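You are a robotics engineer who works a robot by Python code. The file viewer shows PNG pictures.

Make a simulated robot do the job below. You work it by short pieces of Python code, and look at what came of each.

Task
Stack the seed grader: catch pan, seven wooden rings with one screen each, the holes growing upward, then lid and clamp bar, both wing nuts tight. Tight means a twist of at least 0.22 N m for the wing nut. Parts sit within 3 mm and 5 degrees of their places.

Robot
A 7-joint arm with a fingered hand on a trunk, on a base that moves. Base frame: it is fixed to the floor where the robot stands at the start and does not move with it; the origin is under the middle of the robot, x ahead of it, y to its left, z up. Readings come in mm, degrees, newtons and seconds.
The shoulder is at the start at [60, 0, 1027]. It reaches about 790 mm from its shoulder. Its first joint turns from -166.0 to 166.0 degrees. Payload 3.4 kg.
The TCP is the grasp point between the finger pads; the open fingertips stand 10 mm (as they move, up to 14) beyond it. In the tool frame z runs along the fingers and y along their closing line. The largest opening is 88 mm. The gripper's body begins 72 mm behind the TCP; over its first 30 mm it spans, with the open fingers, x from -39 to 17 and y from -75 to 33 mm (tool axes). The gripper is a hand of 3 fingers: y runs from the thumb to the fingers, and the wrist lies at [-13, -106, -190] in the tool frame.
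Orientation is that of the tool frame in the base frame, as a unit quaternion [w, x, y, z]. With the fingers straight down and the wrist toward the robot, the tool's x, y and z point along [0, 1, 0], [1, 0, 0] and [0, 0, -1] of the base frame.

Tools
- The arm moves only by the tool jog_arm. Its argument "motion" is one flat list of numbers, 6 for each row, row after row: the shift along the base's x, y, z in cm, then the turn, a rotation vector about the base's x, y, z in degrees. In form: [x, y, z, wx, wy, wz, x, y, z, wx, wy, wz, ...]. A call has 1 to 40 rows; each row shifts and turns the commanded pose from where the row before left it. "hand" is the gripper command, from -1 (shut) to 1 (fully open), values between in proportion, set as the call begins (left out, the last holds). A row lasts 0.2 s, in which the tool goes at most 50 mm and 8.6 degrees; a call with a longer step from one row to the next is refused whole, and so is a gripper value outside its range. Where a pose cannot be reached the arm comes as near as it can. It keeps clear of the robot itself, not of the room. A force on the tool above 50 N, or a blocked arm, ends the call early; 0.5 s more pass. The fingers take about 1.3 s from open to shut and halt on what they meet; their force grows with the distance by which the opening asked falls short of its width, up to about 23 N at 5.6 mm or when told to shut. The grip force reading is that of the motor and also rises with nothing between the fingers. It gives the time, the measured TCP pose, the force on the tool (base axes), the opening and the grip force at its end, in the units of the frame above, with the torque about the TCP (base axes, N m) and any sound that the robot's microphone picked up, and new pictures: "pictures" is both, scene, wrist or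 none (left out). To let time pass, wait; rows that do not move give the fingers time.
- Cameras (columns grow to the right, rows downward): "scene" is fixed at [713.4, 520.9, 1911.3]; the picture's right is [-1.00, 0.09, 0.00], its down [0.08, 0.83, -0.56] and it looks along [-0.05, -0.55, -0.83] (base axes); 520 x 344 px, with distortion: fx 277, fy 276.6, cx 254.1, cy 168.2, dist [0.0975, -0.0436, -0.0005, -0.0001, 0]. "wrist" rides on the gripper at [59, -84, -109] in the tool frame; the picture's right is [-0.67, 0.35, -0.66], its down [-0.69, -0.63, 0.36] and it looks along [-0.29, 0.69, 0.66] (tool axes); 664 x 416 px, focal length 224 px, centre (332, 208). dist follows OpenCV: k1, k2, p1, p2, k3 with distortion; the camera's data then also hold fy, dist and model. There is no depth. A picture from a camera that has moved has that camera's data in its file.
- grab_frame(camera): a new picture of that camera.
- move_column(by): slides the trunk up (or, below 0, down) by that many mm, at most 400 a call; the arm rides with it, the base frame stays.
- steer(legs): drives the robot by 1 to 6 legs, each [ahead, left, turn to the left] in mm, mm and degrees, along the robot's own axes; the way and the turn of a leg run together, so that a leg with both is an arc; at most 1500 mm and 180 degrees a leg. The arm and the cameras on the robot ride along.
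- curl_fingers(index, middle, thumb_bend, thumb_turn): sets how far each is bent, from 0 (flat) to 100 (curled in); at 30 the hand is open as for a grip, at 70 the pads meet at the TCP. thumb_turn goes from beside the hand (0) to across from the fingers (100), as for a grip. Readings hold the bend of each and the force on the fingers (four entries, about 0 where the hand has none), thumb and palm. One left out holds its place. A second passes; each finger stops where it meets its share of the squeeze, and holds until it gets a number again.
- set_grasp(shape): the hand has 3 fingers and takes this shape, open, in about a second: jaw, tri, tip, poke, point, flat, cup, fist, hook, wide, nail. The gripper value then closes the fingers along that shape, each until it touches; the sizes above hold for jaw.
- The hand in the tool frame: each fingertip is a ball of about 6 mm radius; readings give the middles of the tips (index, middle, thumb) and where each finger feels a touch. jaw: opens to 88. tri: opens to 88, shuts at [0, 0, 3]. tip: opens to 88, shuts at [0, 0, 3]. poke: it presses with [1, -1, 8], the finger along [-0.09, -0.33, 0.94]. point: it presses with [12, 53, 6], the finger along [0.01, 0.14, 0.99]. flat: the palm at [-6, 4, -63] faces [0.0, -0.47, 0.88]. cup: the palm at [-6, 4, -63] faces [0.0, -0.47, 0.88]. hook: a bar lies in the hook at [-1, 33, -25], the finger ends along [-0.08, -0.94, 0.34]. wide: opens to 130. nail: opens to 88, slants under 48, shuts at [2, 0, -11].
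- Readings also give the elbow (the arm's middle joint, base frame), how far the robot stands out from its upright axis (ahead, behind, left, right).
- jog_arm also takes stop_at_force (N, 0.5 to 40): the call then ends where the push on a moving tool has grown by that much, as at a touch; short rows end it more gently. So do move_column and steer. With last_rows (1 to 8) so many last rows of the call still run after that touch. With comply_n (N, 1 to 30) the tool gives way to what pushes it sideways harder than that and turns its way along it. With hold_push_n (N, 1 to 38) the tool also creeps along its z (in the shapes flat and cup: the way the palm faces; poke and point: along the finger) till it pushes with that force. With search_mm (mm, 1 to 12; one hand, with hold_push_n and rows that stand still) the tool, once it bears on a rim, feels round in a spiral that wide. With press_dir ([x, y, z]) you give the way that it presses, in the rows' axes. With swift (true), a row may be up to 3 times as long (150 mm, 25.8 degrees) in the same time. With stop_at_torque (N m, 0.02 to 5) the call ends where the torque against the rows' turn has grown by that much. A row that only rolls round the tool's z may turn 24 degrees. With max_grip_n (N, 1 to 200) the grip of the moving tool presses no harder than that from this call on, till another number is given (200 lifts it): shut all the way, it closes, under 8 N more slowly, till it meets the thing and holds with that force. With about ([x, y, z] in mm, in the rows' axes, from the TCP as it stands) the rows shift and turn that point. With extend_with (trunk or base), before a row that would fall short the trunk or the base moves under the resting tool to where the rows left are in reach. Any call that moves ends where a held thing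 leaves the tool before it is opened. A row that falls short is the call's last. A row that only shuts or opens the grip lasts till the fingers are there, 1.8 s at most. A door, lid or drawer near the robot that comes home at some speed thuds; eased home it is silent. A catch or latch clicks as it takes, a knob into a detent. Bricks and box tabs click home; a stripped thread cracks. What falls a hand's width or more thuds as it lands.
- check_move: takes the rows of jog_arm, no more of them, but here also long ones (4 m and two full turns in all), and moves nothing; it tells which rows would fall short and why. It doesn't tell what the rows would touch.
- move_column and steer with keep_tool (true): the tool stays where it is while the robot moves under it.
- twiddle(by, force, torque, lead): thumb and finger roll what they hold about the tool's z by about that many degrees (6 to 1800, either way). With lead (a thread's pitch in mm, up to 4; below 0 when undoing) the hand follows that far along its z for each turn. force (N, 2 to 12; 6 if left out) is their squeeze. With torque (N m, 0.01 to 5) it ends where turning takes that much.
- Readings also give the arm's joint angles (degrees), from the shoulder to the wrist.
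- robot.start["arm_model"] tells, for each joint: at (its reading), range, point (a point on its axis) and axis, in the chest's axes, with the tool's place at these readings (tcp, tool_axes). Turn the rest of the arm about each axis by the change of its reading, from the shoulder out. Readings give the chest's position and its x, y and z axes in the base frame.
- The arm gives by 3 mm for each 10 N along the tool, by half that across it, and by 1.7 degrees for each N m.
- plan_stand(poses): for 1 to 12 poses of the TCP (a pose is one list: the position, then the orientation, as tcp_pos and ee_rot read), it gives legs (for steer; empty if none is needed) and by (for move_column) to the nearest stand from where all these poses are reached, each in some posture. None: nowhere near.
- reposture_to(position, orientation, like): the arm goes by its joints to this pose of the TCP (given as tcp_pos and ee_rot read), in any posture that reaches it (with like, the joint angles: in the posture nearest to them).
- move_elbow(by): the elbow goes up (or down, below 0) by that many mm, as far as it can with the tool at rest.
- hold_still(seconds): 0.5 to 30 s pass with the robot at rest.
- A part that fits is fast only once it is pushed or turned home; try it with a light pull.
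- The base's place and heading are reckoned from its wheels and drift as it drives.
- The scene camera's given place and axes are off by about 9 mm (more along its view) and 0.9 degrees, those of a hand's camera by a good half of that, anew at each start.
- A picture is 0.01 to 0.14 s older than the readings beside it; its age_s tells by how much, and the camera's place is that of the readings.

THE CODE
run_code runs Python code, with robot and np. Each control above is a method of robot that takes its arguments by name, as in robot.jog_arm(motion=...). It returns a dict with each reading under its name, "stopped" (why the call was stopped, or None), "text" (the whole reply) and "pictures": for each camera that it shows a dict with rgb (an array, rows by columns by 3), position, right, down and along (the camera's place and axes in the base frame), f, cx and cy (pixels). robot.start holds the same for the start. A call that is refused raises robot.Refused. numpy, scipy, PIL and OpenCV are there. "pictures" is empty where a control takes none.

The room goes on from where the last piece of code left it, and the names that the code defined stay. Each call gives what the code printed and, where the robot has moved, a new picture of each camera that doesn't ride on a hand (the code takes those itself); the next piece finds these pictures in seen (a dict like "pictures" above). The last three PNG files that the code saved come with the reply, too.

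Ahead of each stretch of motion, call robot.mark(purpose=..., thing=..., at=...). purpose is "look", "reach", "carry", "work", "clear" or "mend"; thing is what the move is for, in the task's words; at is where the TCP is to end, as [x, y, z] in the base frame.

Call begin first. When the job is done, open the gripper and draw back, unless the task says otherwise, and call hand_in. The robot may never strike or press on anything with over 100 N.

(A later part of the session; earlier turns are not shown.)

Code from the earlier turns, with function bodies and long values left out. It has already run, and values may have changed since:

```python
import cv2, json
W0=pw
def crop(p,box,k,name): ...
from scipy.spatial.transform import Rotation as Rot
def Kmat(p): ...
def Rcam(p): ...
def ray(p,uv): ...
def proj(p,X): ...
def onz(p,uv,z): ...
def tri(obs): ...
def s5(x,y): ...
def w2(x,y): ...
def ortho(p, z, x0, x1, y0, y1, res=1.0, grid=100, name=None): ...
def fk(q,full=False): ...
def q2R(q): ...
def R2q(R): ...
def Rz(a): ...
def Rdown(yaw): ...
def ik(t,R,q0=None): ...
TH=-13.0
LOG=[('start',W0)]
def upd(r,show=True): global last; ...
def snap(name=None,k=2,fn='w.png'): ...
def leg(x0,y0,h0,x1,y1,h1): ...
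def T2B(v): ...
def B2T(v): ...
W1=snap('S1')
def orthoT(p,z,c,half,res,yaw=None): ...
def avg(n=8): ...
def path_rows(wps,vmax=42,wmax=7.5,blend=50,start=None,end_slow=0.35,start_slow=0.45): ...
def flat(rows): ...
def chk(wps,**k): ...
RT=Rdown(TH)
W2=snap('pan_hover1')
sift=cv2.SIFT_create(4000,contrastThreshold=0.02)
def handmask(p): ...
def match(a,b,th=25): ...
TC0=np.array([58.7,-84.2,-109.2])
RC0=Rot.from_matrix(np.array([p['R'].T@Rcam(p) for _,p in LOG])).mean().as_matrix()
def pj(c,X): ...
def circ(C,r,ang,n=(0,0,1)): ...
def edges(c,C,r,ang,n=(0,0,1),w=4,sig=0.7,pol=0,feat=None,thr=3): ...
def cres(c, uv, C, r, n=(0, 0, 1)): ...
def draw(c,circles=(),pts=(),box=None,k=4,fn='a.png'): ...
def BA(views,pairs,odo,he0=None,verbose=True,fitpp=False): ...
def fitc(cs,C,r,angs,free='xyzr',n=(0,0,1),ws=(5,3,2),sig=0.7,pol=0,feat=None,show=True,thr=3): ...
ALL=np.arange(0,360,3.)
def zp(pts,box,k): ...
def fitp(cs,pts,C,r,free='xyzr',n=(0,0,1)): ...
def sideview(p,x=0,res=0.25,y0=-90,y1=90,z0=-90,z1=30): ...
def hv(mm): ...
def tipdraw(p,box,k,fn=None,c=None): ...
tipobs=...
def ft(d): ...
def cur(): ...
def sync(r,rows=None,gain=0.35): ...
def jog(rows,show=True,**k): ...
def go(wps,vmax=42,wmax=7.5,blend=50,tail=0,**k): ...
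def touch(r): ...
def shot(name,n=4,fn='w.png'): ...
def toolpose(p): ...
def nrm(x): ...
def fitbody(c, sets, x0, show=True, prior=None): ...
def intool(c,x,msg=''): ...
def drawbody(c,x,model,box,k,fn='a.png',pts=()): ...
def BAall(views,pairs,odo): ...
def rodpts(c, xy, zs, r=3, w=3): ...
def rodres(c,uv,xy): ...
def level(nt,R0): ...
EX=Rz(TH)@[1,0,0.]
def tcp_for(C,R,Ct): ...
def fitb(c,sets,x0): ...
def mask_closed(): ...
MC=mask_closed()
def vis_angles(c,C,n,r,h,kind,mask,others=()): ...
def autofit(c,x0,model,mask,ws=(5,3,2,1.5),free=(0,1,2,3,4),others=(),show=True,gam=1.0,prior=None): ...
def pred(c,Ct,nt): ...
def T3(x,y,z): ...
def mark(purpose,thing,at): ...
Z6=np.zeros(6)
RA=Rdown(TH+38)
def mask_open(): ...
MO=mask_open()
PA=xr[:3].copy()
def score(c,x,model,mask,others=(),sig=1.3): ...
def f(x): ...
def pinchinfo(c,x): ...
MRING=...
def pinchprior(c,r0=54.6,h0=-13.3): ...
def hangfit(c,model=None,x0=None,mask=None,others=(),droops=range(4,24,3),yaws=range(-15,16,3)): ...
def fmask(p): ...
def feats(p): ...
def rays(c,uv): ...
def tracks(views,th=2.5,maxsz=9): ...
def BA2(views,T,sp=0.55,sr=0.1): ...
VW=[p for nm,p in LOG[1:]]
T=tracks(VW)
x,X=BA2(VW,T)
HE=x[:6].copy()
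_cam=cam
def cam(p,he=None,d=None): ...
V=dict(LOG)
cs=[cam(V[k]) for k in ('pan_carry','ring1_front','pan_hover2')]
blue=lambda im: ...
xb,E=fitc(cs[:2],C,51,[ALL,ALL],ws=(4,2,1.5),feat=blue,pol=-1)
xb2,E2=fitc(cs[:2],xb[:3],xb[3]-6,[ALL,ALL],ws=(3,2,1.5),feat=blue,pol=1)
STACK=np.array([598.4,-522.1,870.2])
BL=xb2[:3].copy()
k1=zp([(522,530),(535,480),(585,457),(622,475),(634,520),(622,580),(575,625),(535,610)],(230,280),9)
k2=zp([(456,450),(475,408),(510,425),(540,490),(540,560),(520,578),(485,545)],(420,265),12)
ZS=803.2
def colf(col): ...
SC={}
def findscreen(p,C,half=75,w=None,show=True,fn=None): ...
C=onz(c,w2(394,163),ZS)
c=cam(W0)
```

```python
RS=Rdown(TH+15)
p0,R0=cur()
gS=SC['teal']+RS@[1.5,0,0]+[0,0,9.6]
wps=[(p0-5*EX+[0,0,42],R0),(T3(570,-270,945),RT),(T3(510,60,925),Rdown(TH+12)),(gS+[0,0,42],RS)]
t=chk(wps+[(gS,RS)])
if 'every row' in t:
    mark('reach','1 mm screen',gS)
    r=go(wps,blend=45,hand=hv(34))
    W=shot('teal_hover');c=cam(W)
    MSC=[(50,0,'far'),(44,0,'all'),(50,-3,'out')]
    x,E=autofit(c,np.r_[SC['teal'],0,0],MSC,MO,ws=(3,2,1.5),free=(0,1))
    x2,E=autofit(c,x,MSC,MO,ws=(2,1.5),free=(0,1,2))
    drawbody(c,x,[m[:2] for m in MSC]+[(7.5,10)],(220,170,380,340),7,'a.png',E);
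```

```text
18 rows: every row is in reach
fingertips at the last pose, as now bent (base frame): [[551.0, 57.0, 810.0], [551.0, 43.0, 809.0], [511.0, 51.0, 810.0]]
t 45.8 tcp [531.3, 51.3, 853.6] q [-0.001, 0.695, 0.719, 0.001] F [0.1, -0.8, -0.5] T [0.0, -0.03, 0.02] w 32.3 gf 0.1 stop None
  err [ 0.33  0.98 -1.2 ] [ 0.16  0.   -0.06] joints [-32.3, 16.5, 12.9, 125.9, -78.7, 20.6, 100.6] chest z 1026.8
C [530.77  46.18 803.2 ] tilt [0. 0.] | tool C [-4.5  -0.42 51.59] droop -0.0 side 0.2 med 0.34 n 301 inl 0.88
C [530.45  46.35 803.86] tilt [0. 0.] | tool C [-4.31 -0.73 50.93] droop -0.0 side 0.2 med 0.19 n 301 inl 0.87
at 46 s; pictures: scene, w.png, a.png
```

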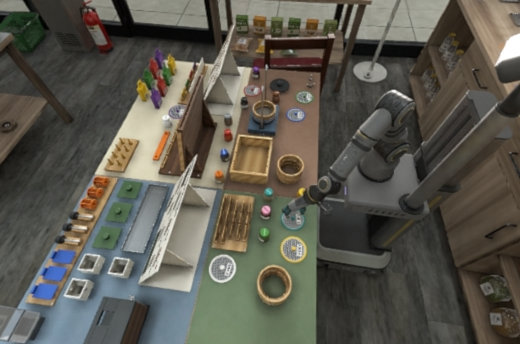

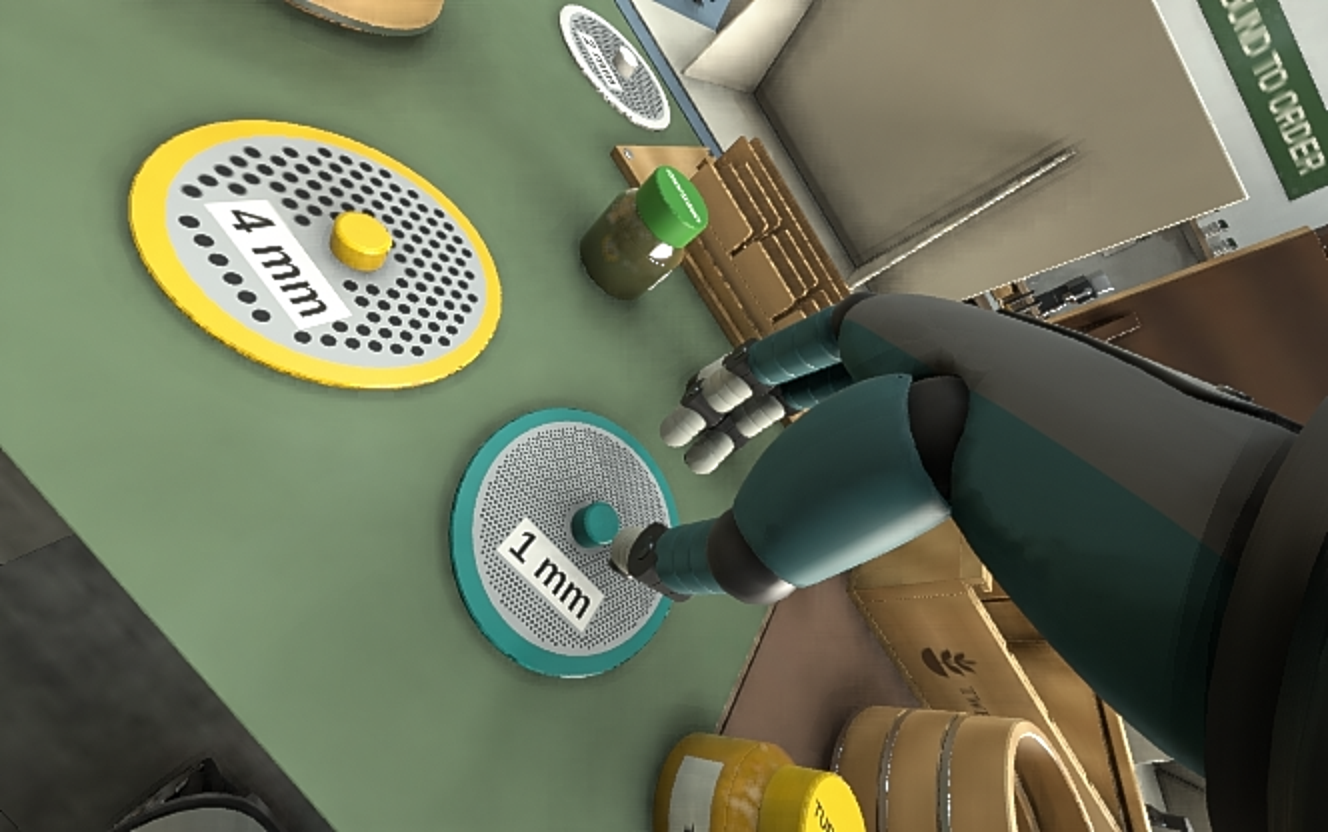

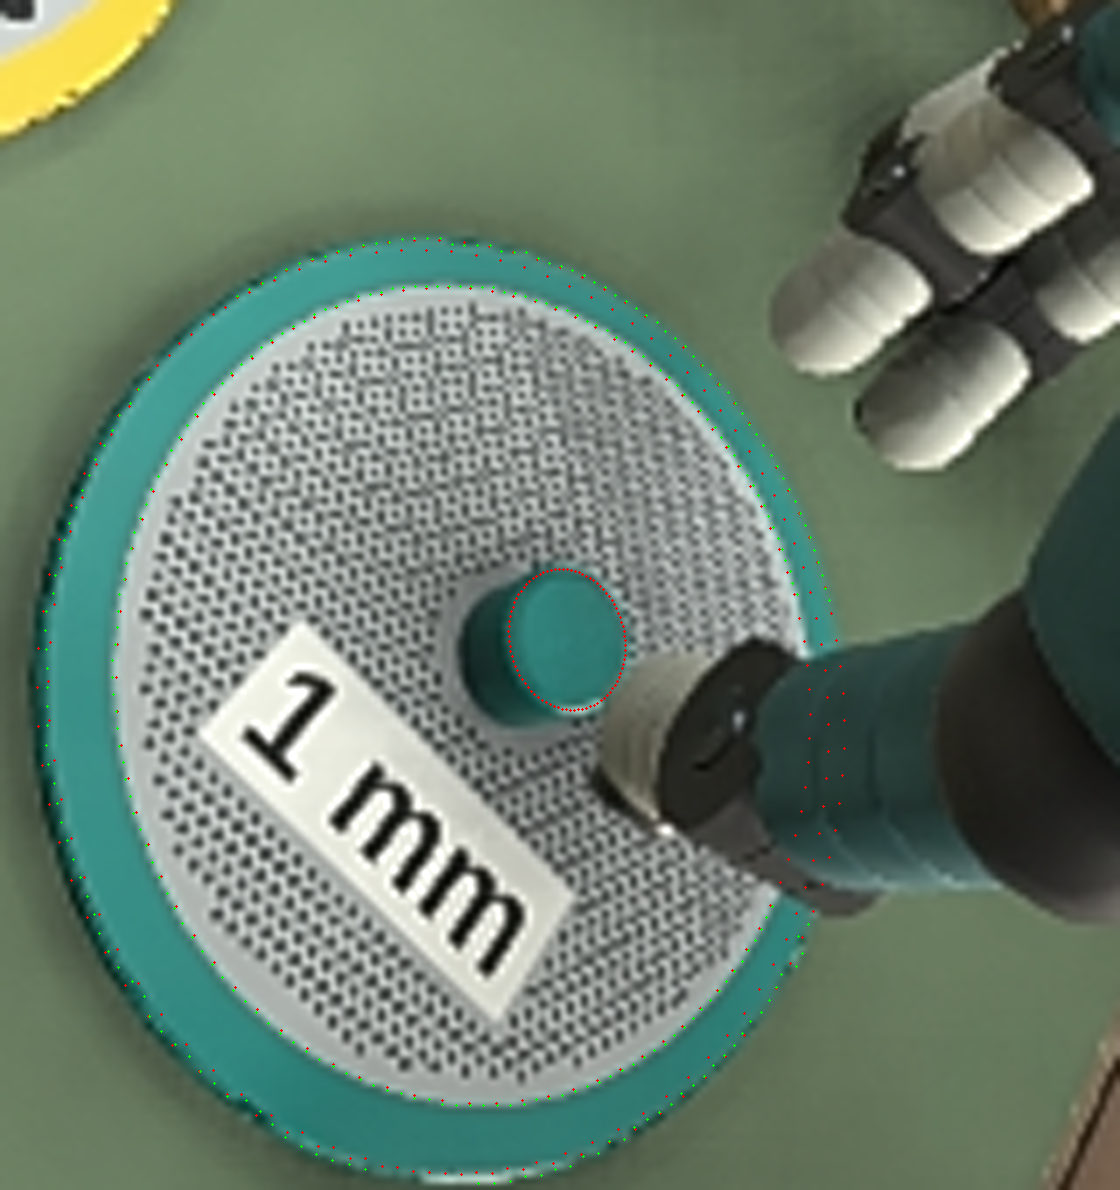

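```python
def rel(c,target):   # target in the picture's own frame -> in the running estimate
    return np.array(target)-c['tcp']+cur()[0]
gS=rel(c,x2[:3]+RS@[1.5,0.8,0]+[0,0,9.7])
r=go([(gS,RS)],vmax=16)
r=jog([Z6,Z6],hand=-1,max_grip_n=8);touch(r)
W=shot('teal_grip',fn=None);c=cam(W)
xg,E=autofit(c,np.r_[x2[:3],0,0],MSC,MC,ws=(3,2,1.5))
drawbody(c,xg,[m[:2] for m in MSC],(230,130,420,340),6,'a.png',E);
```

```text
t 47.1 tcp [531.8, 48.3, 812.4] q [-0.002, 0.695, 0.719, 0.0] F [0.2, -0.2, -0.4] T [-0.02, -0.02, -0.03] w 32.3 gf 0.1 stop None
  err [ 0.59  0.3  -0.74] [ 0.16  0.16 -0.06] joints [-37.8, 23.4, 6.6, 125.9, -98.6, 19.1, 121.6] chest z 1026.5
t 48.8 tcp [531.8, 48.4, 812.6] q [-0.001, 0.695, 0.719, 0.001] F [0.2, 0.0, 0.3] T [-0.02, -0.03, 0.03] w 8.4 gf 5.4 stop None
{'bend': [65.0, 67.0, 66.0, 100.0], 'finger forces': [3.6, 2.7, 0.1, 0.0, 5.8, 0.1], 'fingertips': [[5.2, 10.9, 3.3], [-10.3, 9.2, 4.4], [1.4, -11.9, 3.6]], 'touch': [[3.0, 7.1, 3.7], [-6.9, 6.0, 4.1], [0.0, -6.6, 2.5]]}
C [532.59  47.02 803.1 ] tilt [ 0.09 -0.14] | tool C [-1.2   0.65 10.06] droop 0.1 side 0.0 med 0.19 n 255 inl 0.89
at 49 s; pictures: scene, a.png
```

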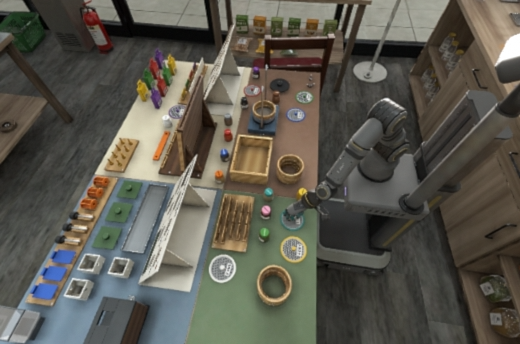

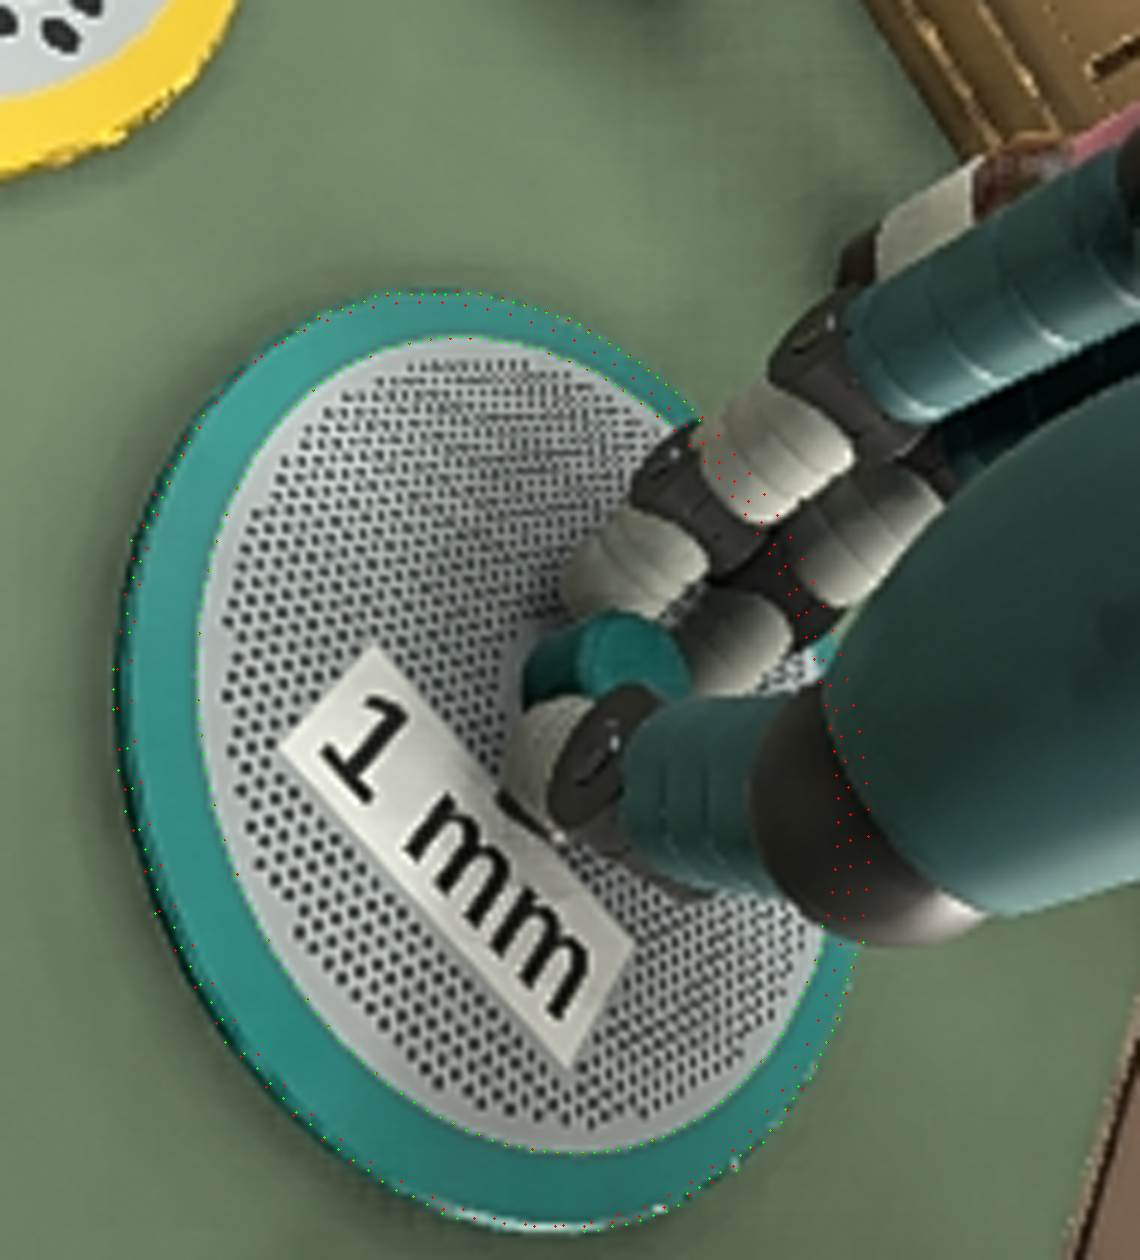

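```python
Ct,nt=intool(c,xg)
TOP=STACK+[0,0,23.0]
p0,R0=cur()
hov=tcp_for(TOP+[0,0,13],RT,Ct)
wps=[(p0+[0,0,95],R0),(T3(540,-80,945),Rdown(TH+8)),(hov-95*EX+[0,0,22],RT),(hov,RT)]
mark('carry','1 mm screen',hov-[0,0,31])
r=go(wps,vmax=38,blend=60,tail=0);touch(r)
W=shot('teal_over',fn=None);c=cam(W)
def screenfit(c,Ct,nt,others=()):
    best=[]
    for a in range(-8,9,2):
        for b in range(-8,9,2):
            Q=Rot.from_euler('xy',[a,b],degrees=True).as_matrix();x0=pred(c,Q@(Ct-[0,0,3])+[0,0,3],Q@nt);best.append((score(c,x0,MSC,MC,others,0.9),x0))
    best.sort(key=lambda b:-b[0]);return autofit(c,best[0][1],MSC,MC,ws=(3,2,1.5,1.2),others=others)
xh,E=screenfit(c,Ct,nt)
MLOW=[(57.8,0,'all'),(51.8,0,'near'),(58,-20.3,'out')]
xt,E2=autofit(c,np.r_[TOP,0,0],MLOW,MC,ws=(3,2,1.5),free=(0,1,2),others=[(xh[:3],nrm(xh),51.5,-3,0)])
xt0,E2=autofit(c,np.r_[TOP,0,0],MLOW,MC,ws=(3,2,1.5),free=(0,1),others=[(xh[:3],nrm(xh),51.5,-3,0)])
n=nrm(xh);draw(c,[(xh[:3]+h*n,r_,n) for r_,h,_ in MSC[:2]]+[(xt[:3]+[0,0,h],r_) for r_,h,_ in MLOW],E+E2,(190,150,400,370),6,'a.png');
```

```text
C [532.59  47.02 803.1 ] tilt [ 0.09 -0.14] | tool C [-1.2   0.65 10.06] droop 0.1 side 0.0 
t 54.4 tcp [596.5, -520.8, 917.4] q [0.0, 0.782, 0.623, -0.001] F [-0.7, 0.0, 0.8] T [0.0, -0.03, 0.0] w 8.7 gf 5.4 stop None
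  err [-1.53 -0.01  1.14] [-0.07  0.09  0.09] joints [7.3, 53.1, -48.4, 68.4, 74.2, 55.8, -69.4] chest z 1028.0
{'bend': [66.0, 67.0, 66.0, 100.0], 'finger forces': [2.9, 3.1, 0.0, 0.0, 5.4, 0.0], 'fingertips': [[4.7, 10.4, 2.7], [-9.5, 8.5, 3.6], [0.4, -12.5, 2.9]], 'touch': [[3.1, 7.5, 3.3], [-7.9, 6.3, 2.1], [-1.2, -7.4, 2.8]]}
C [ 597.16 -522.66  907.02] tilt [ 0.68 -1.23] | tool C [-1.69  0.26  9.69] droop 0.9 side -1.1 med 0.20 n 248 inl 0.87
C [ 597.96 -521.7   893.93] tilt [0. 0.] | tool C [-0.57  0.83 22.78] droop -0.0 side -0.0 med 0.27 n 192 inl 0.74
C [ 598.09 -521.87  893.2 ] tilt [0. 0.] | tool C [-0.71  0.99 23.51] droop -0.0 side -0.0 med 0.38 n 189 inl 0.78
at 54 s; pictures: scene, a.png
```

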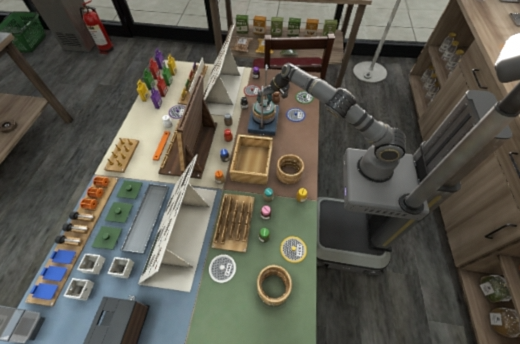

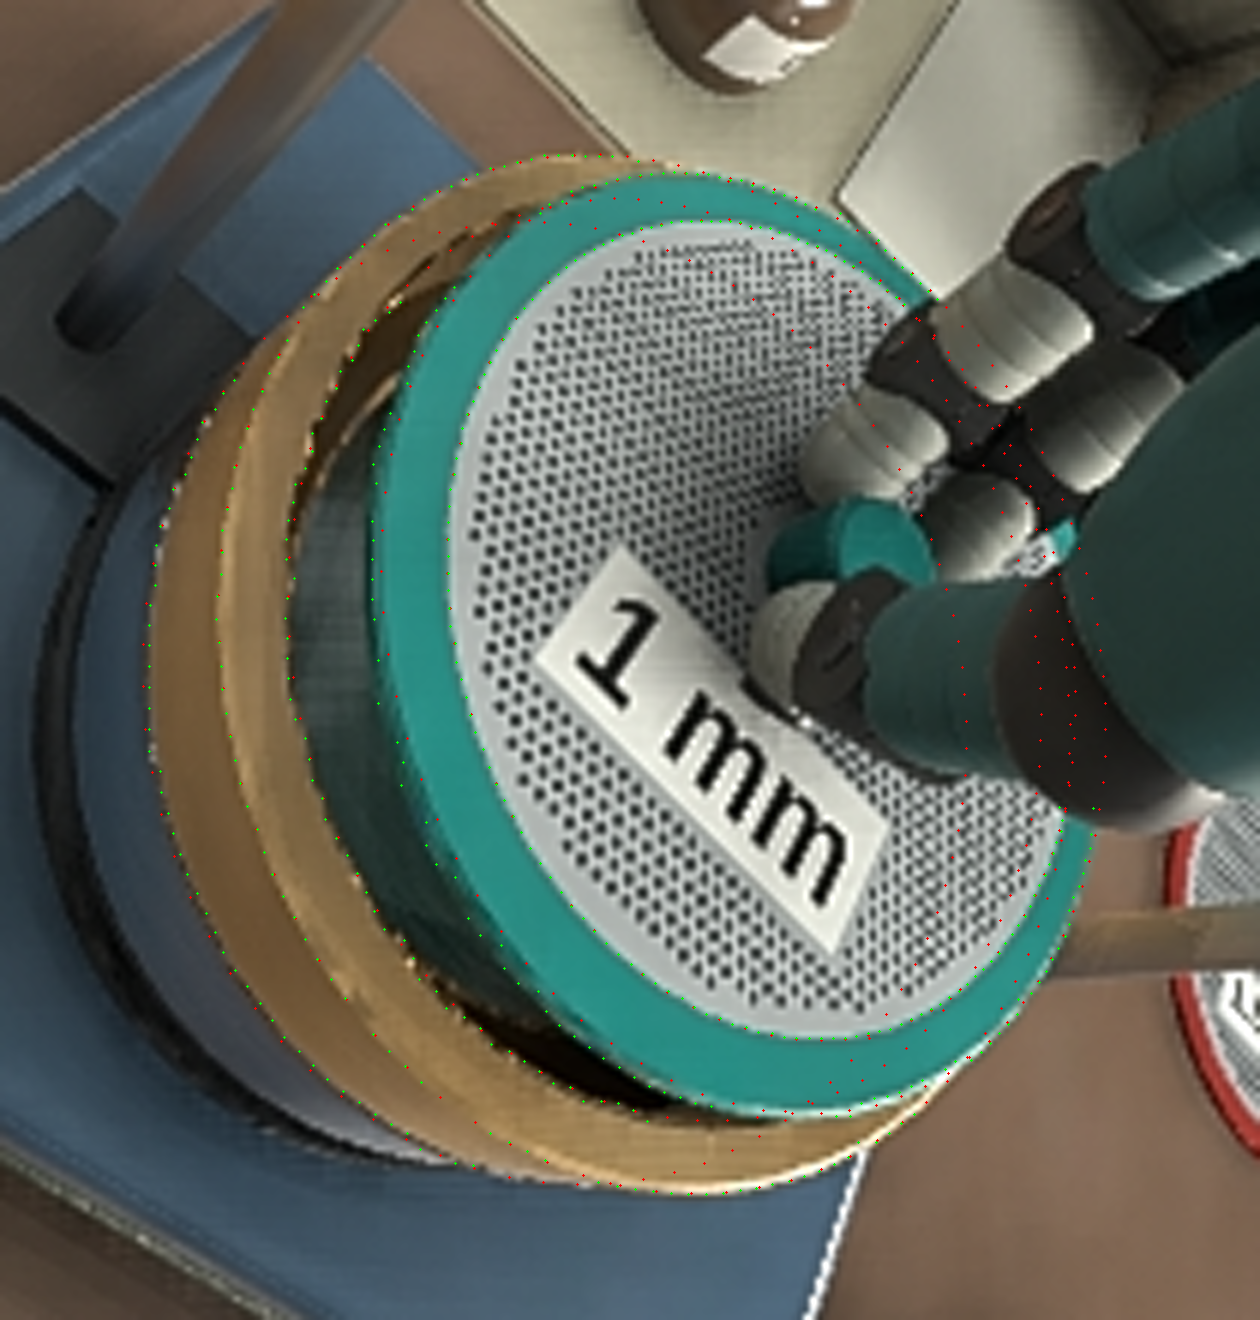

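```python
def lower(dxy,dz,step=5.0,fin=(2.5,1.5),**k):
    n=max(1,int(np.ceil((dz-sum(fin))/step)));st=[(dz-sum(fin))/n]*n+list(fin)
    rows=[np.r_[0,0,-v/10,0,0,0] for v in st];rows[0][:2]=np.array(dxy)/10
    return jog(rows,**k)
Ct,nt=intool(c,xh)
d=xt[:3]-[0,0,18]-xh[:3];print(d)
r=lower(d[:2],-d[2]-0.3,stop_at_force=4);touch(r)
W=shot('teal_in',fn=None);c=cam(W)
def insidefit(c,x0,TOPe,mask=MC):
    xt,E2=autofit(c,np.r_[TOPe,0,0],[(57.8,0,'all'),(51.8,0,'near'),(52.6,0,'far'),(58,-20.3,'out')],mask,ws=(3,2,1.5),free=(0,1,2))
    # screen's edges as seen through the ring's mouth
    m=np.zeros((416,664),'u1');cv2.fillPoly(m,[np.round(pj(c,circ(xt[:3],50.3,ALL))).astype('i4')],255);m&=mask
    xs,E=autofit(c,x0,[(44,0,'all'),(50,0,'far')],m,ws=(5,3,2,1.5,1.2))
    print('screen - ring',xs[:3]-xt[:3],'tilt',np.degrees(xs[3:]));return xs,xt,E+E2
xs,xt,E=insidefit(c,pred(c,Ct,nt),TOP)
draw(c,[(xs[:3],44,nrm(xs)),(xt[:3],57.8)],E,(210,110,420,340),6,'a.png');
```

```text
C [ 597.16 -522.66  907.02] tilt [ 0.68 -1.23] | tool C [-1.69  0.26  9.69] droop 0.9 side -1.1 
[  0.8    0.96 -31.09]
t 56.4 tcp [599.5, -519.1, 885.3] q [0.001, 0.782, 0.623, 0.0] F [-0.9, -0.9, -0.4] T [0.01, 0.04, 0.03] w 8.7 gf 5.5 stop None
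{'bend': [67.0, 67.0, 66.0, 100.0], 'finger forces': [2.7, 3.2, 0.0, 0.0, 5.5, 0.0], 'fingertips': [[4.7, 10.4, 2.7], [-9.5, 8.5, 3.6], [0.4, -12.5, 2.9]], 'touch': [[3.1, 7.2, 3.1], [-8.2, 5.3, 2.8], [-1.6, -7.4, 2.5]]}
C [ 598.23 -522.52  893.15] tilt [0. 0.] | tool C [-2.88  0.3  -7.29] droop 0.0 side -0.0 med 0.34 n 300 inl 0.81
C [ 598.6  -521.55  876.16] tilt [ 0.15 -0.43] | tool C [-1.84  0.43  9.7 ] droop 0.3 side -0.4 med 0.11 n 157 inl 0.98
screen - ring [  0.37   0.98 -16.99] tilt [ 0.15 -0.43]
at 56 s; pictures: scene, a.png
```

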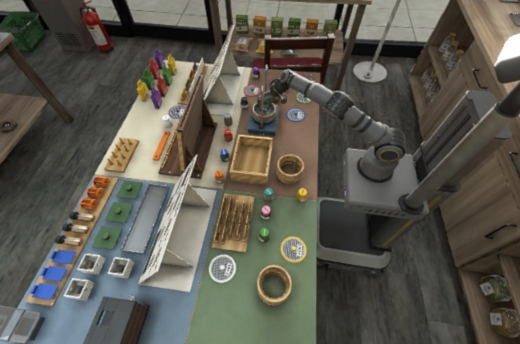

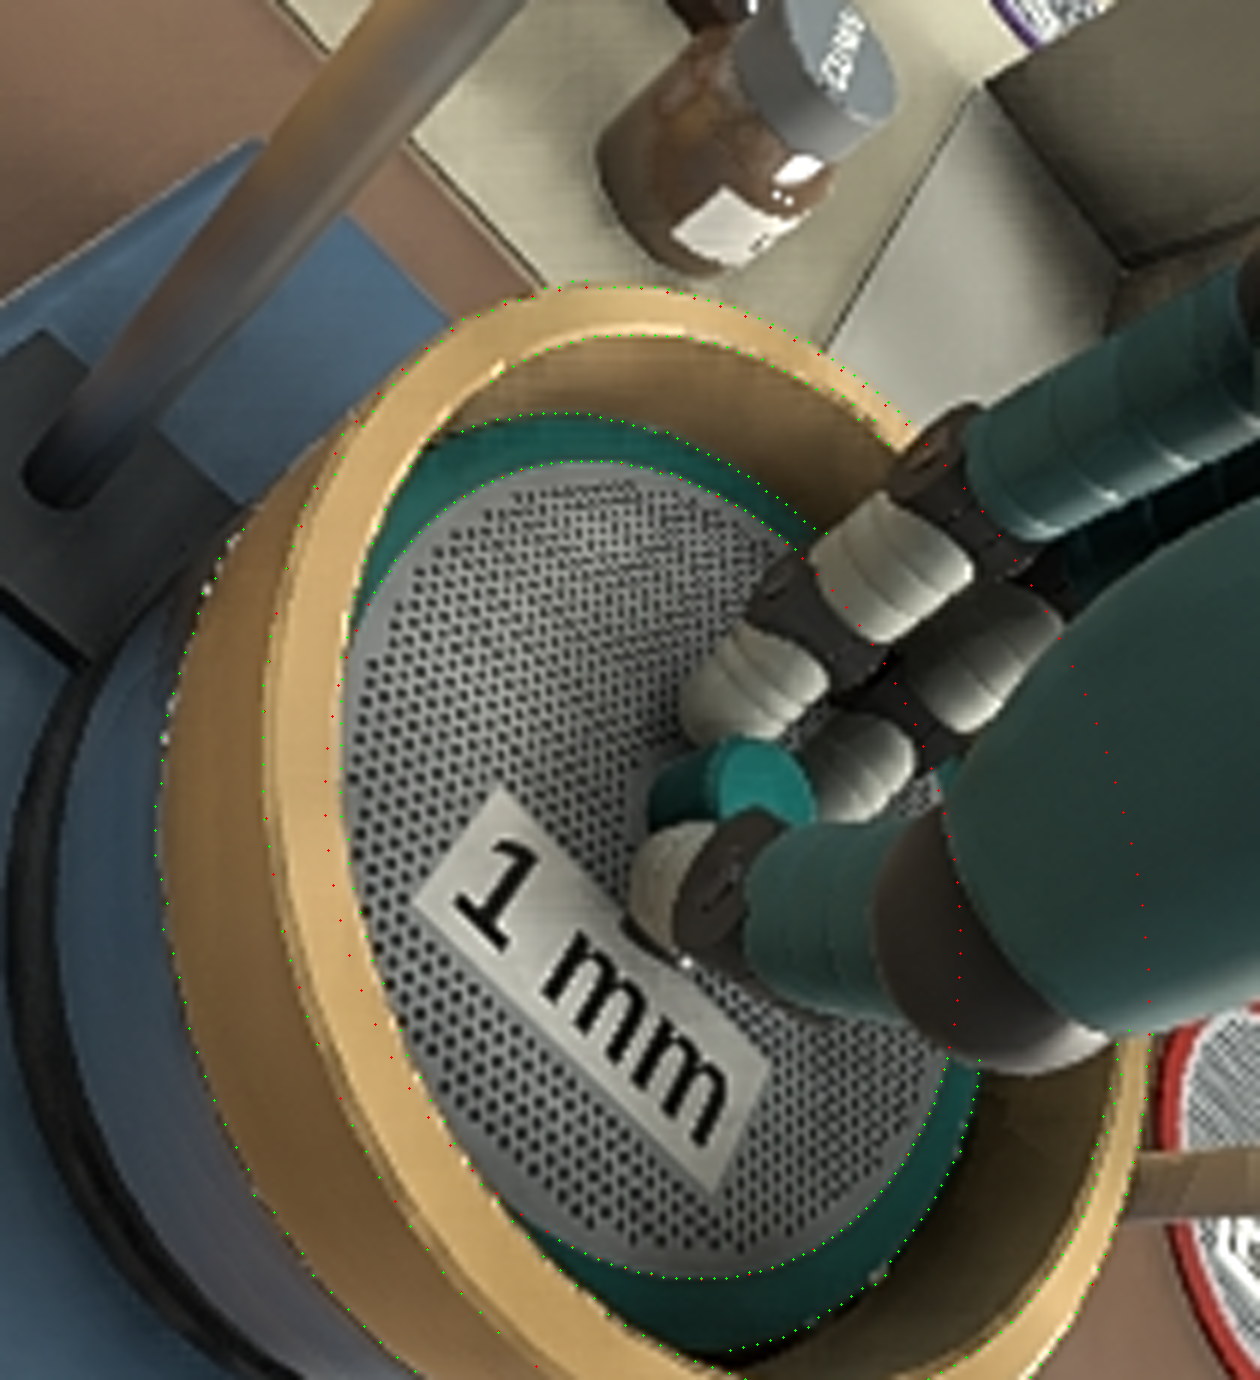

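```python
def ring_reach(name,P,R,wps,opening=28):
    g=P+R@[2,-55,0]+[0,0,-9]
    t=chk(wps+[(g+[0,0,45],R),(g,R)])
    if 'every row' not in t: return None
    mark('reach',name,g)
    go(wps+[(g+[0,0,45],R)],blend=35,hand=hv(opening))
    W=shot(name+'_hover',fn=None);c=cam(W)
    x,E=autofit(c,np.r_[P,0,0],MRING[:5],MO,ws=(6,4,2,1.5),free=(0,1))
    x,E=autofit(c,x,MRING[:5],MO,ws=(2,1.5),free=(0,1,2))
    drawbody(c,x,[(57.8,0),(52,-21)],(220,130,400,310),5,'a.png',E)
    return c,x
def ring_grip(name,c,x,R):
    g=rel(c,x[:3]+R@[2,-55,0]+[0,0,-9])
    go([(g,R)],vmax=20)
    r=jog([Z6,Z6],hand=-1,max_grip_n=12);touch(r)
    return r
def ring_front(name,TOP,mids=(),lift=52):
    Ct=np.array([0,55,-9.]);p0,R0=cur()
    front=tcp_for(TOP-80*EX+[0,0,72],RT,Ct)
    mark('carry',name,tcp_for(TOP+[0,0,23],RT,Ct))
    r=go(([(p0+[0,0,lift],R0)] if lift else [])+list(mids)+[(front,RT)],vmax=34,wmax=6,blend=22);touch(r)
    W=shot(name+'_front',fn=None);c=cam(W)
    xh,E=hangfit(c);Ct,nt=intool(c,xh)
    drawbody(c,xh,[m[:2] for m in MRING[:1]+MRING[6:7]],(250,105,410,295),5,'b.png',E)
    return Ct,nt
mark('clear','1 mm screen',cur()[0]+[0,0,40])
r=jog([Z6],hand=hv(28))
p0,R0=cur()
PA2=PA-[0,0,23]
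res=ring_reach('wooden ring 2',PA2,RA,[(p0+[0,0,48],R0),(T3(600,-345,945),RT)])
```

```text
t 57.8 tcp [599.5, -519.1, 885.4] q [0.0, 0.782, 0.623, -0.001] F [-1.0, 0.2, -0.4] T [0.01, -0.04, 0.03] w 26.0 gf 0.0 stop None
13 rows: every row is in reach
fingertips at the last pose, as now bent (base frame): [[478.0, -185.0, 867.0], [485.0, -197.0, 866.0], [444.0, -207.0, 867.0]]
t 61.3 tcp [462.8, -198.7, 915.4] q [0.0, 0.537, 0.844, 0.001] F [0.0, 0.0, -0.1] T [0.02, 0.01, 0.01] w 26.1 gf 0.1 stop None
  err [-0.7  -1.34  0.91] [ 0.1  -0.06  0.07] joints [-34.9, -11.3, -48.1, 139.9, 42.4, 30.9, -86.1] chest z 1025.4
C [ 512.96 -176.77  878.49] tilt [0. 0.] | tool C [-1.88 53.93 36.59] droop 0.1 side 0.1 med 0.33 n 296 inl 0.75
C [ 513.3  -176.61  878.12] tilt [0. 0.] | tool C [-1.88 54.31 36.95] droop 0.1 side 0.1 med 0.38 n 302 inl 0.76
at 61 s; pictures: scene, a.png
```

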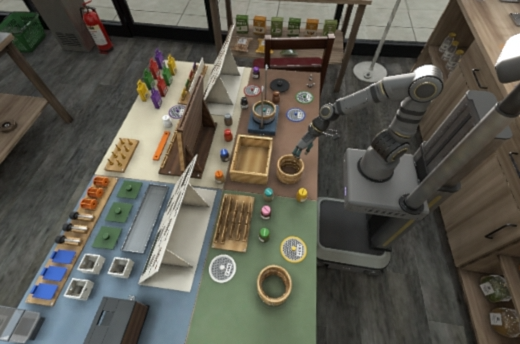

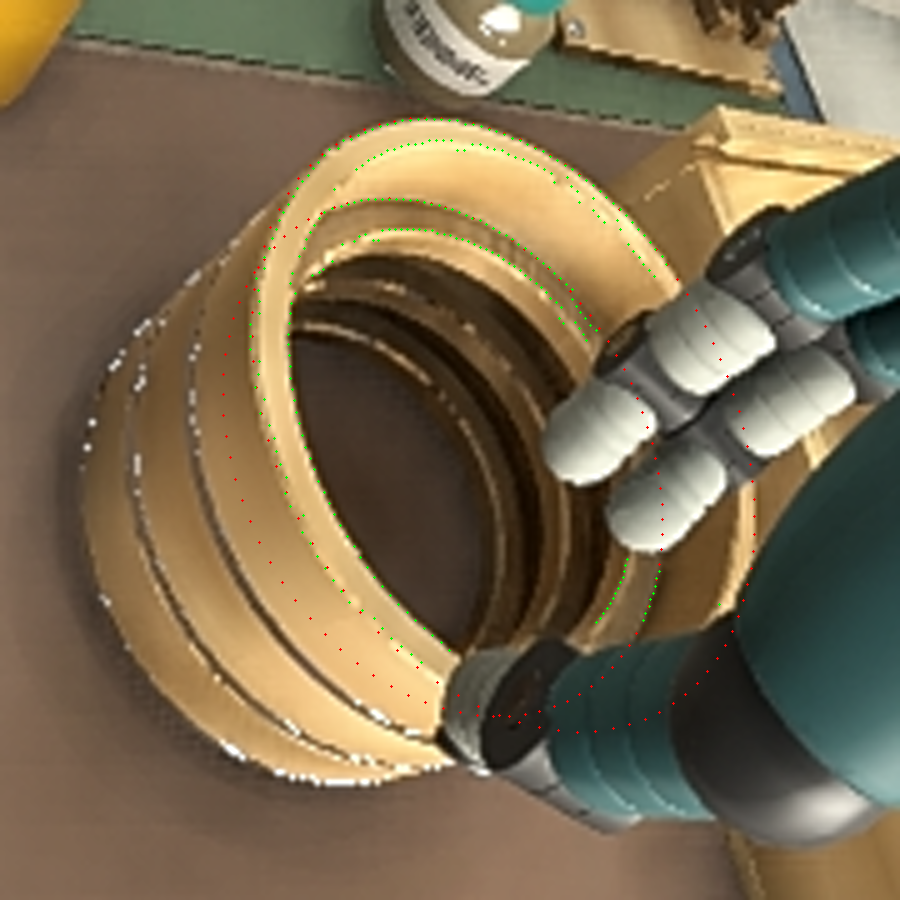

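```python
c,x=res
r=ring_grip('wooden ring 2',c,x,RA)
assert r['finger forces'][4]>3
Ct,nt=ring_front('wooden ring 2',TOP)
```

```text
t 63.0 tcp [462.6, -199.3, 868.9] q [0.0, 0.536, 0.844, -0.002] F [0.6, 0.3, 0.2] T [0.03, 0.03, 0.02] w 26.1 gf 0.0 stop None
  err [ 0.01 -1.38 -0.03] [-0.19  0.12  0.16] joints [-40.3, 1.6, -55.6, 142.2, 69.2, 32.1, -112.6] chest z 1025.4
t 64.5 tcp [462.2, -199.2, 869.3] q [0.0, 0.536, 0.844, -0.002] F [-0.3, -1.0, 0.2] T [-0.01, 0.01, 0.03] w 0.9 gf 8.0 stop None
{'bend': [69.0, 70.0, 69.0, 100.0], 'finger forces': [3.5, 3.5, 0.1, 0.1, 6.9, 0.0], 'fingertips': [[5.4, 7.1, 2.7], [-9.2, 4.6, 3.3], [0.0, -8.0, 3.1]], 'touch': [[5.5, 2.7, 2.9], [-11.0, 1.9, 3.7], [0.0, -4.1, 3.1]]}
t 67.4 tcp [467.0, -490.8, 956.1] q [-0.003, 0.781, 0.624, 0.0] F [0.4, -0.1, -0.8] T [0.0, 0.02, 0.01] w 1.4 gf 8.1 stop None
  err [ 0.14  0.93 -0.1 ] [0.27 0.21 0.25] joints [-3.5, 31.1, -61.5, 99.9, 70.0, 58.1, -86.1] chest z 1025.3
{'bend': [69.0, 70.0, 69.0, 100.0], 'finger forces': [5.4, 4.7, 0.0, 0.0, 9.4, 0.0], 'fingertips': [[5.3, 8.2, 3.2], [-9.2, 5.0, 3.1], [0.4, -7.2, 2.0]], 'touch': [[5.7, 4.7, 1.7], [-10.1, 0.8, 2.8], [0.6, -3.2, 3.1]]}
scores [51.4, 51.4, 51.3, 49.3] pinch [ 54.92 -13.63]
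C [ 519.15 -511.07  955.72] tilt [10.17 -6.15] | tool C [-7.41 55.05  0.54] droop 11.1 side -3.6
at 67 s; pictures: scene, b.png
```

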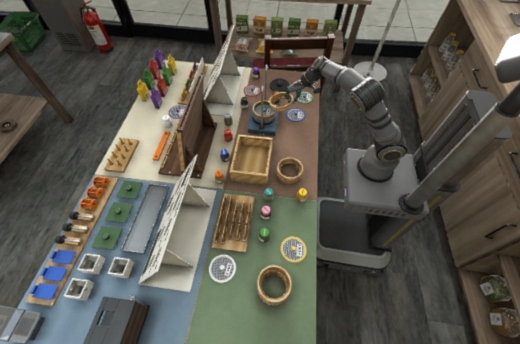

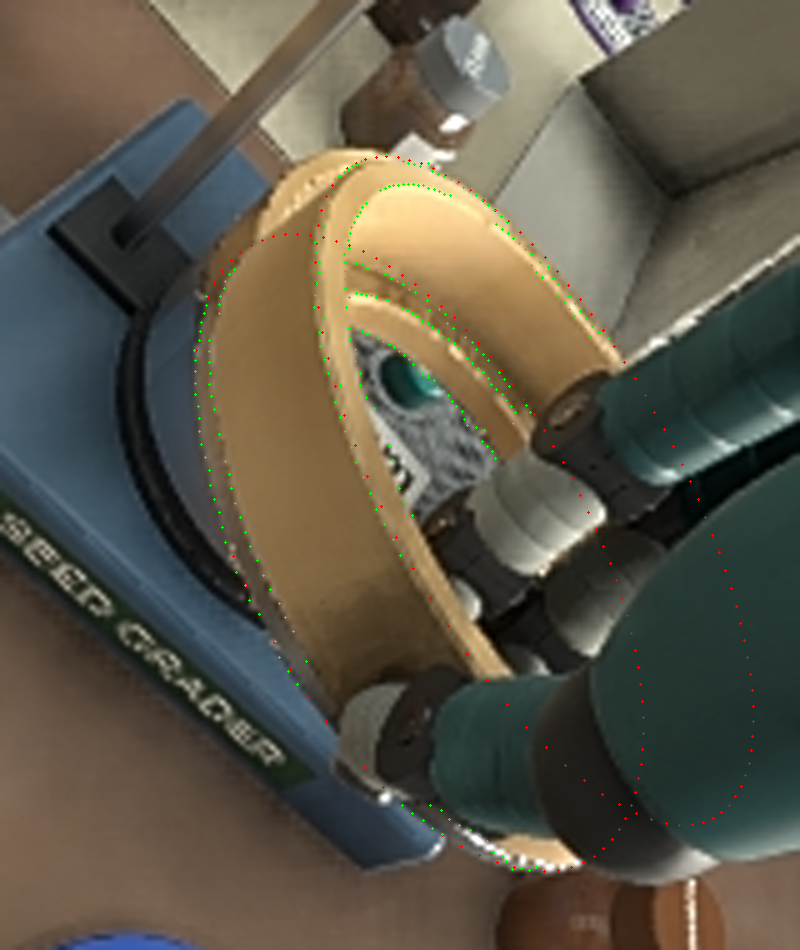

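```python
MLOW=[(57.8,0,'all'),(51.8,0,'near'),(58,-20.3,'out'),(58,-43.3,'out')]
def ring_over(name,TOP,Ct,nt,low=MLOW):
    Rh=level(nt,RT)
    hov=tcp_for(TOP+[0,0,36],Rh,Ct);via=tcp_for(TOP-35*EX+[0,0,52],Rh,Ct)
    r=go([(via,Rh),(hov,Rh)],vmax=22,wmax=5,blend=20);touch(r)
    return ring_meas(name,TOP,Ct,nt,low)
def ring_meas(name,TOP,Ct,nt,low=MLOW):
    W=shot(name+'_over',fn=None);c=cam(W)
    xh,E=hangfit(c,x0=pred(c,Ct,nt));xh2,E_=hangfit(c)
    if score(c,xh2,MRING,MC,(),0.6)>score(c,xh,MRING,MC,(),0.6)+0.3: xh,E=xh2,E_
    intool(c,xh);oth=[(xh[:3],nrm(xh),60,-26,0)]
    xt0,E2=autofit(c,np.r_[TOP,0,0],low,MC,ws=(4,3,2,1.5),free=(0,1),others=oth)
    xt,E2=autofit(c,xt0,low,MC,ws=(2,1.5),free=(0,1,2),others=oth)
    n=nrm(xh);draw(c,[(xh[:3]+h*n,r_,n) for r_,h,_ in MRING[:1]+MRING[6:7]]+[(xt[:3]+[0,0,h],r_) for r_,h,_ in low[:1]],E+E2,(210,105,410,320),5,'a.png')
    print('spigot',xh[:3]-26*n,'target',xt0[:3],xt[:3]);return c,xh,xt0,xt
c,xh,xt0,xt=ring_over('wooden ring 2',TOP,Ct,nt,MLOW[:3]+[(58,-46,'out')])
```

```text
t 69.1 tcp [546.9, -503.3, 919.2] q [0.096, 0.778, 0.62, 0.035] F [0.4, 0.4, -0.5] T [0.01, 0.01, 0.0] w 1.4 gf 8.6 stop None
  err [-0.4  -0.28  0.5 ] [-0.17 -0.01  0.09] joints [1.3, 37.9, -48.8, 97.8, 92.0, 47.1, -100.6] chest z 1025.3
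{'bend': [69.0, 71.0, 69.0, 100.0], 'finger forces': [4.7, 4.3, 0.0, 0.0, 8.8, 0.1], 'fingertips': [[4.2, 7.1, 2.9], [-8.5, 3.7, 2.5], [-0.6, -7.4, 2.2]], 'touch': [[6.0, 3.6, 2.5], [-9.2, 0.3, 1.8], [0.2, -3.7, 3.5]]}
scores [55.0] pinch [ 54.69 -13.01]
scores [55.1, 55.0, 55.0, 55.0] pinch [ 54.68 -13.03]
C [ 598.18 -521.34  928.48] tilt [0.48 1.19] | tool C [-7.06 54.74  1.17] droop 11.3 side -2.4 
C [ 598.16 -523.09  893.2 ] tilt [0. 0.] | tool C [-6.56 48.29 35.89] droop 11.1 side -3.7 med 0.56 n 202 inl 0.68
C [ 595.95 -521.62  896.61] tilt [0. 0.] | tool C [-5.86 46.52 32.01] droop 11.1 side -3.7 med 0.30 n 191 inl 0.83
spigot [ 597.97 -521.87  902.48] target [ 598.16 -523.09  893.2 ] [ 595.95 -521.62  896.61]
at 69 s; pictures: scene, a.png
```

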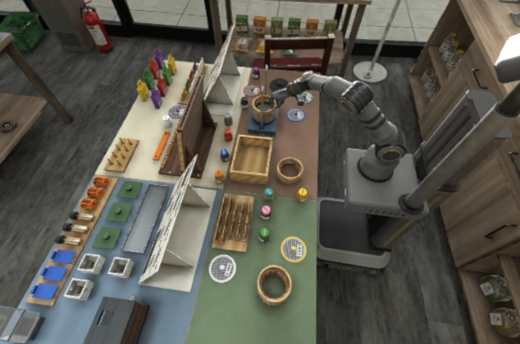

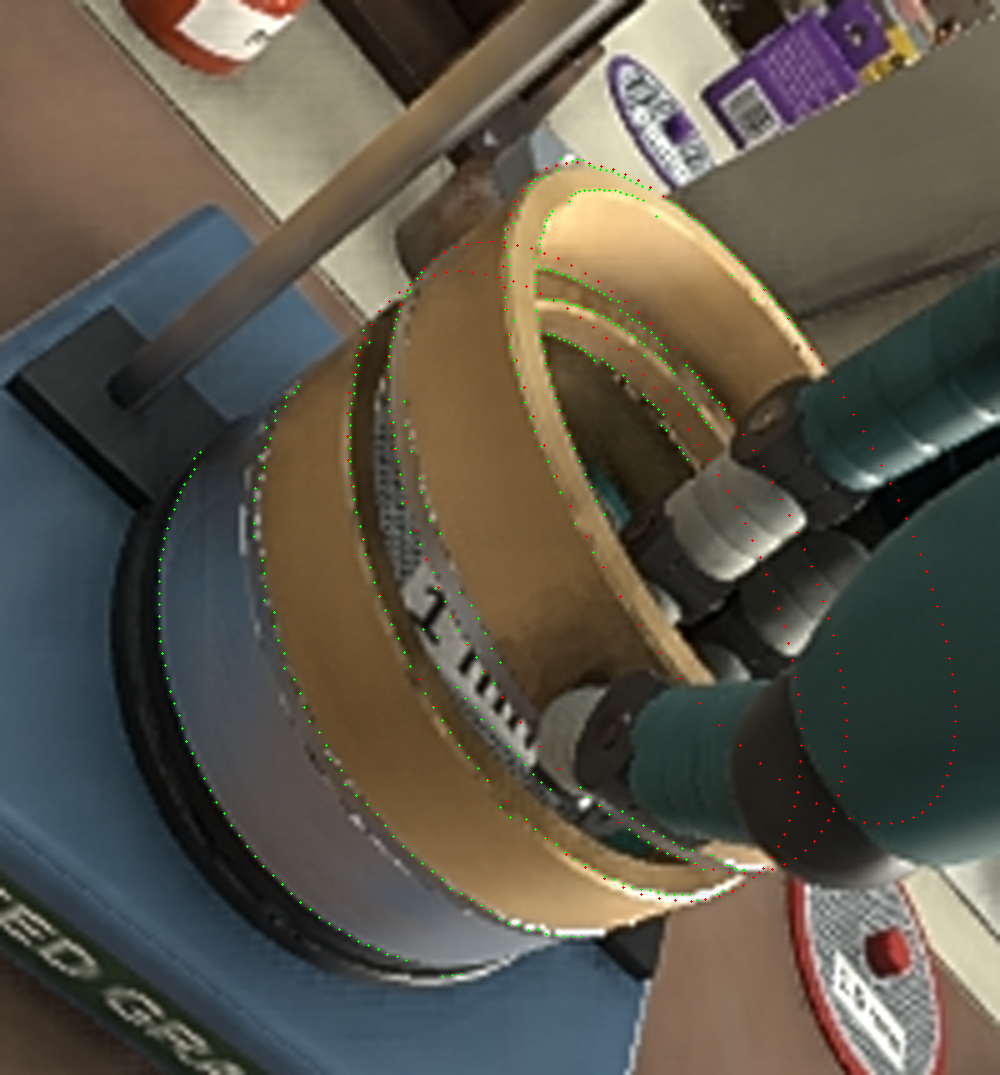

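```python
def ring_set(name,TOP,c,xh,aim,gap=0.8):
    Ct,nt=intool(c,xh);sp=xh[:3]-26*nrm(xh)
    d=np.array(aim)[:2]+0.4*EX[:2]-sp[:2];dz=xh[2]-(TOP[2]+23+gap);print('shift',d,dz)
    r=lower(d,dz,step=3.5,fin=(2.5,2.0),stop_at_force=4);touch(r)
    W=shot(name+'_set',fn=None);c=cam(W)
    xh,E=hangfit(c,droops=range(-4,22,2));intool(c,xh)
    drawbody(c,xh,[m[:2] for m in MRING[:1]+MRING[6:7]],(210,105,410,320),5,'a.png',E)
    return c,xh
c,xh=ring_set('wooden ring 2',TOP,c,xh,0.5*(xt0[:3]+TOP))
```

```text
C [ 598.18 -521.34  928.48] tilt [0.48 1.19] | tool C [-7.06 54.74  1.17] droop 11.3 side -2.4 
shift [ 0.7  -0.81] 11.47539661434189
t 70.4 tcp [548.5, -504.6, 908.2] q [0.097, 0.778, 0.62, 0.036] F [0.6, 0.2, 1.7] T [-0.01, 0.0, -0.01] w 1.1 gf 8.2 stop None
{'bend': [69.0, 71.0, 69.0, 100.0], 'finger forces': [4.2, 4.5, 0.1, 0.1, 8.4, 0.0], 'fingertips': [[3.7, 7.3, 2.9], [-8.5, 3.7, 2.5], [-0.6, -7.4, 2.2]], 'touch': [[4.6, 4.4, 2.9], [-10.2, 0.5, 2.3], [-1.3, -4.4, 3.2]]}
scores [56.0, 56.0, 56.0, 55.9] pinch [ 54.72 -13.33]
C [ 597.42 -523.7   921.47] tilt [-2.88  2.74] | tool C [-8.83 54.34 -2.63] droop 7.8 side -1.6
at 70 s; pictures: scene, a.png
```

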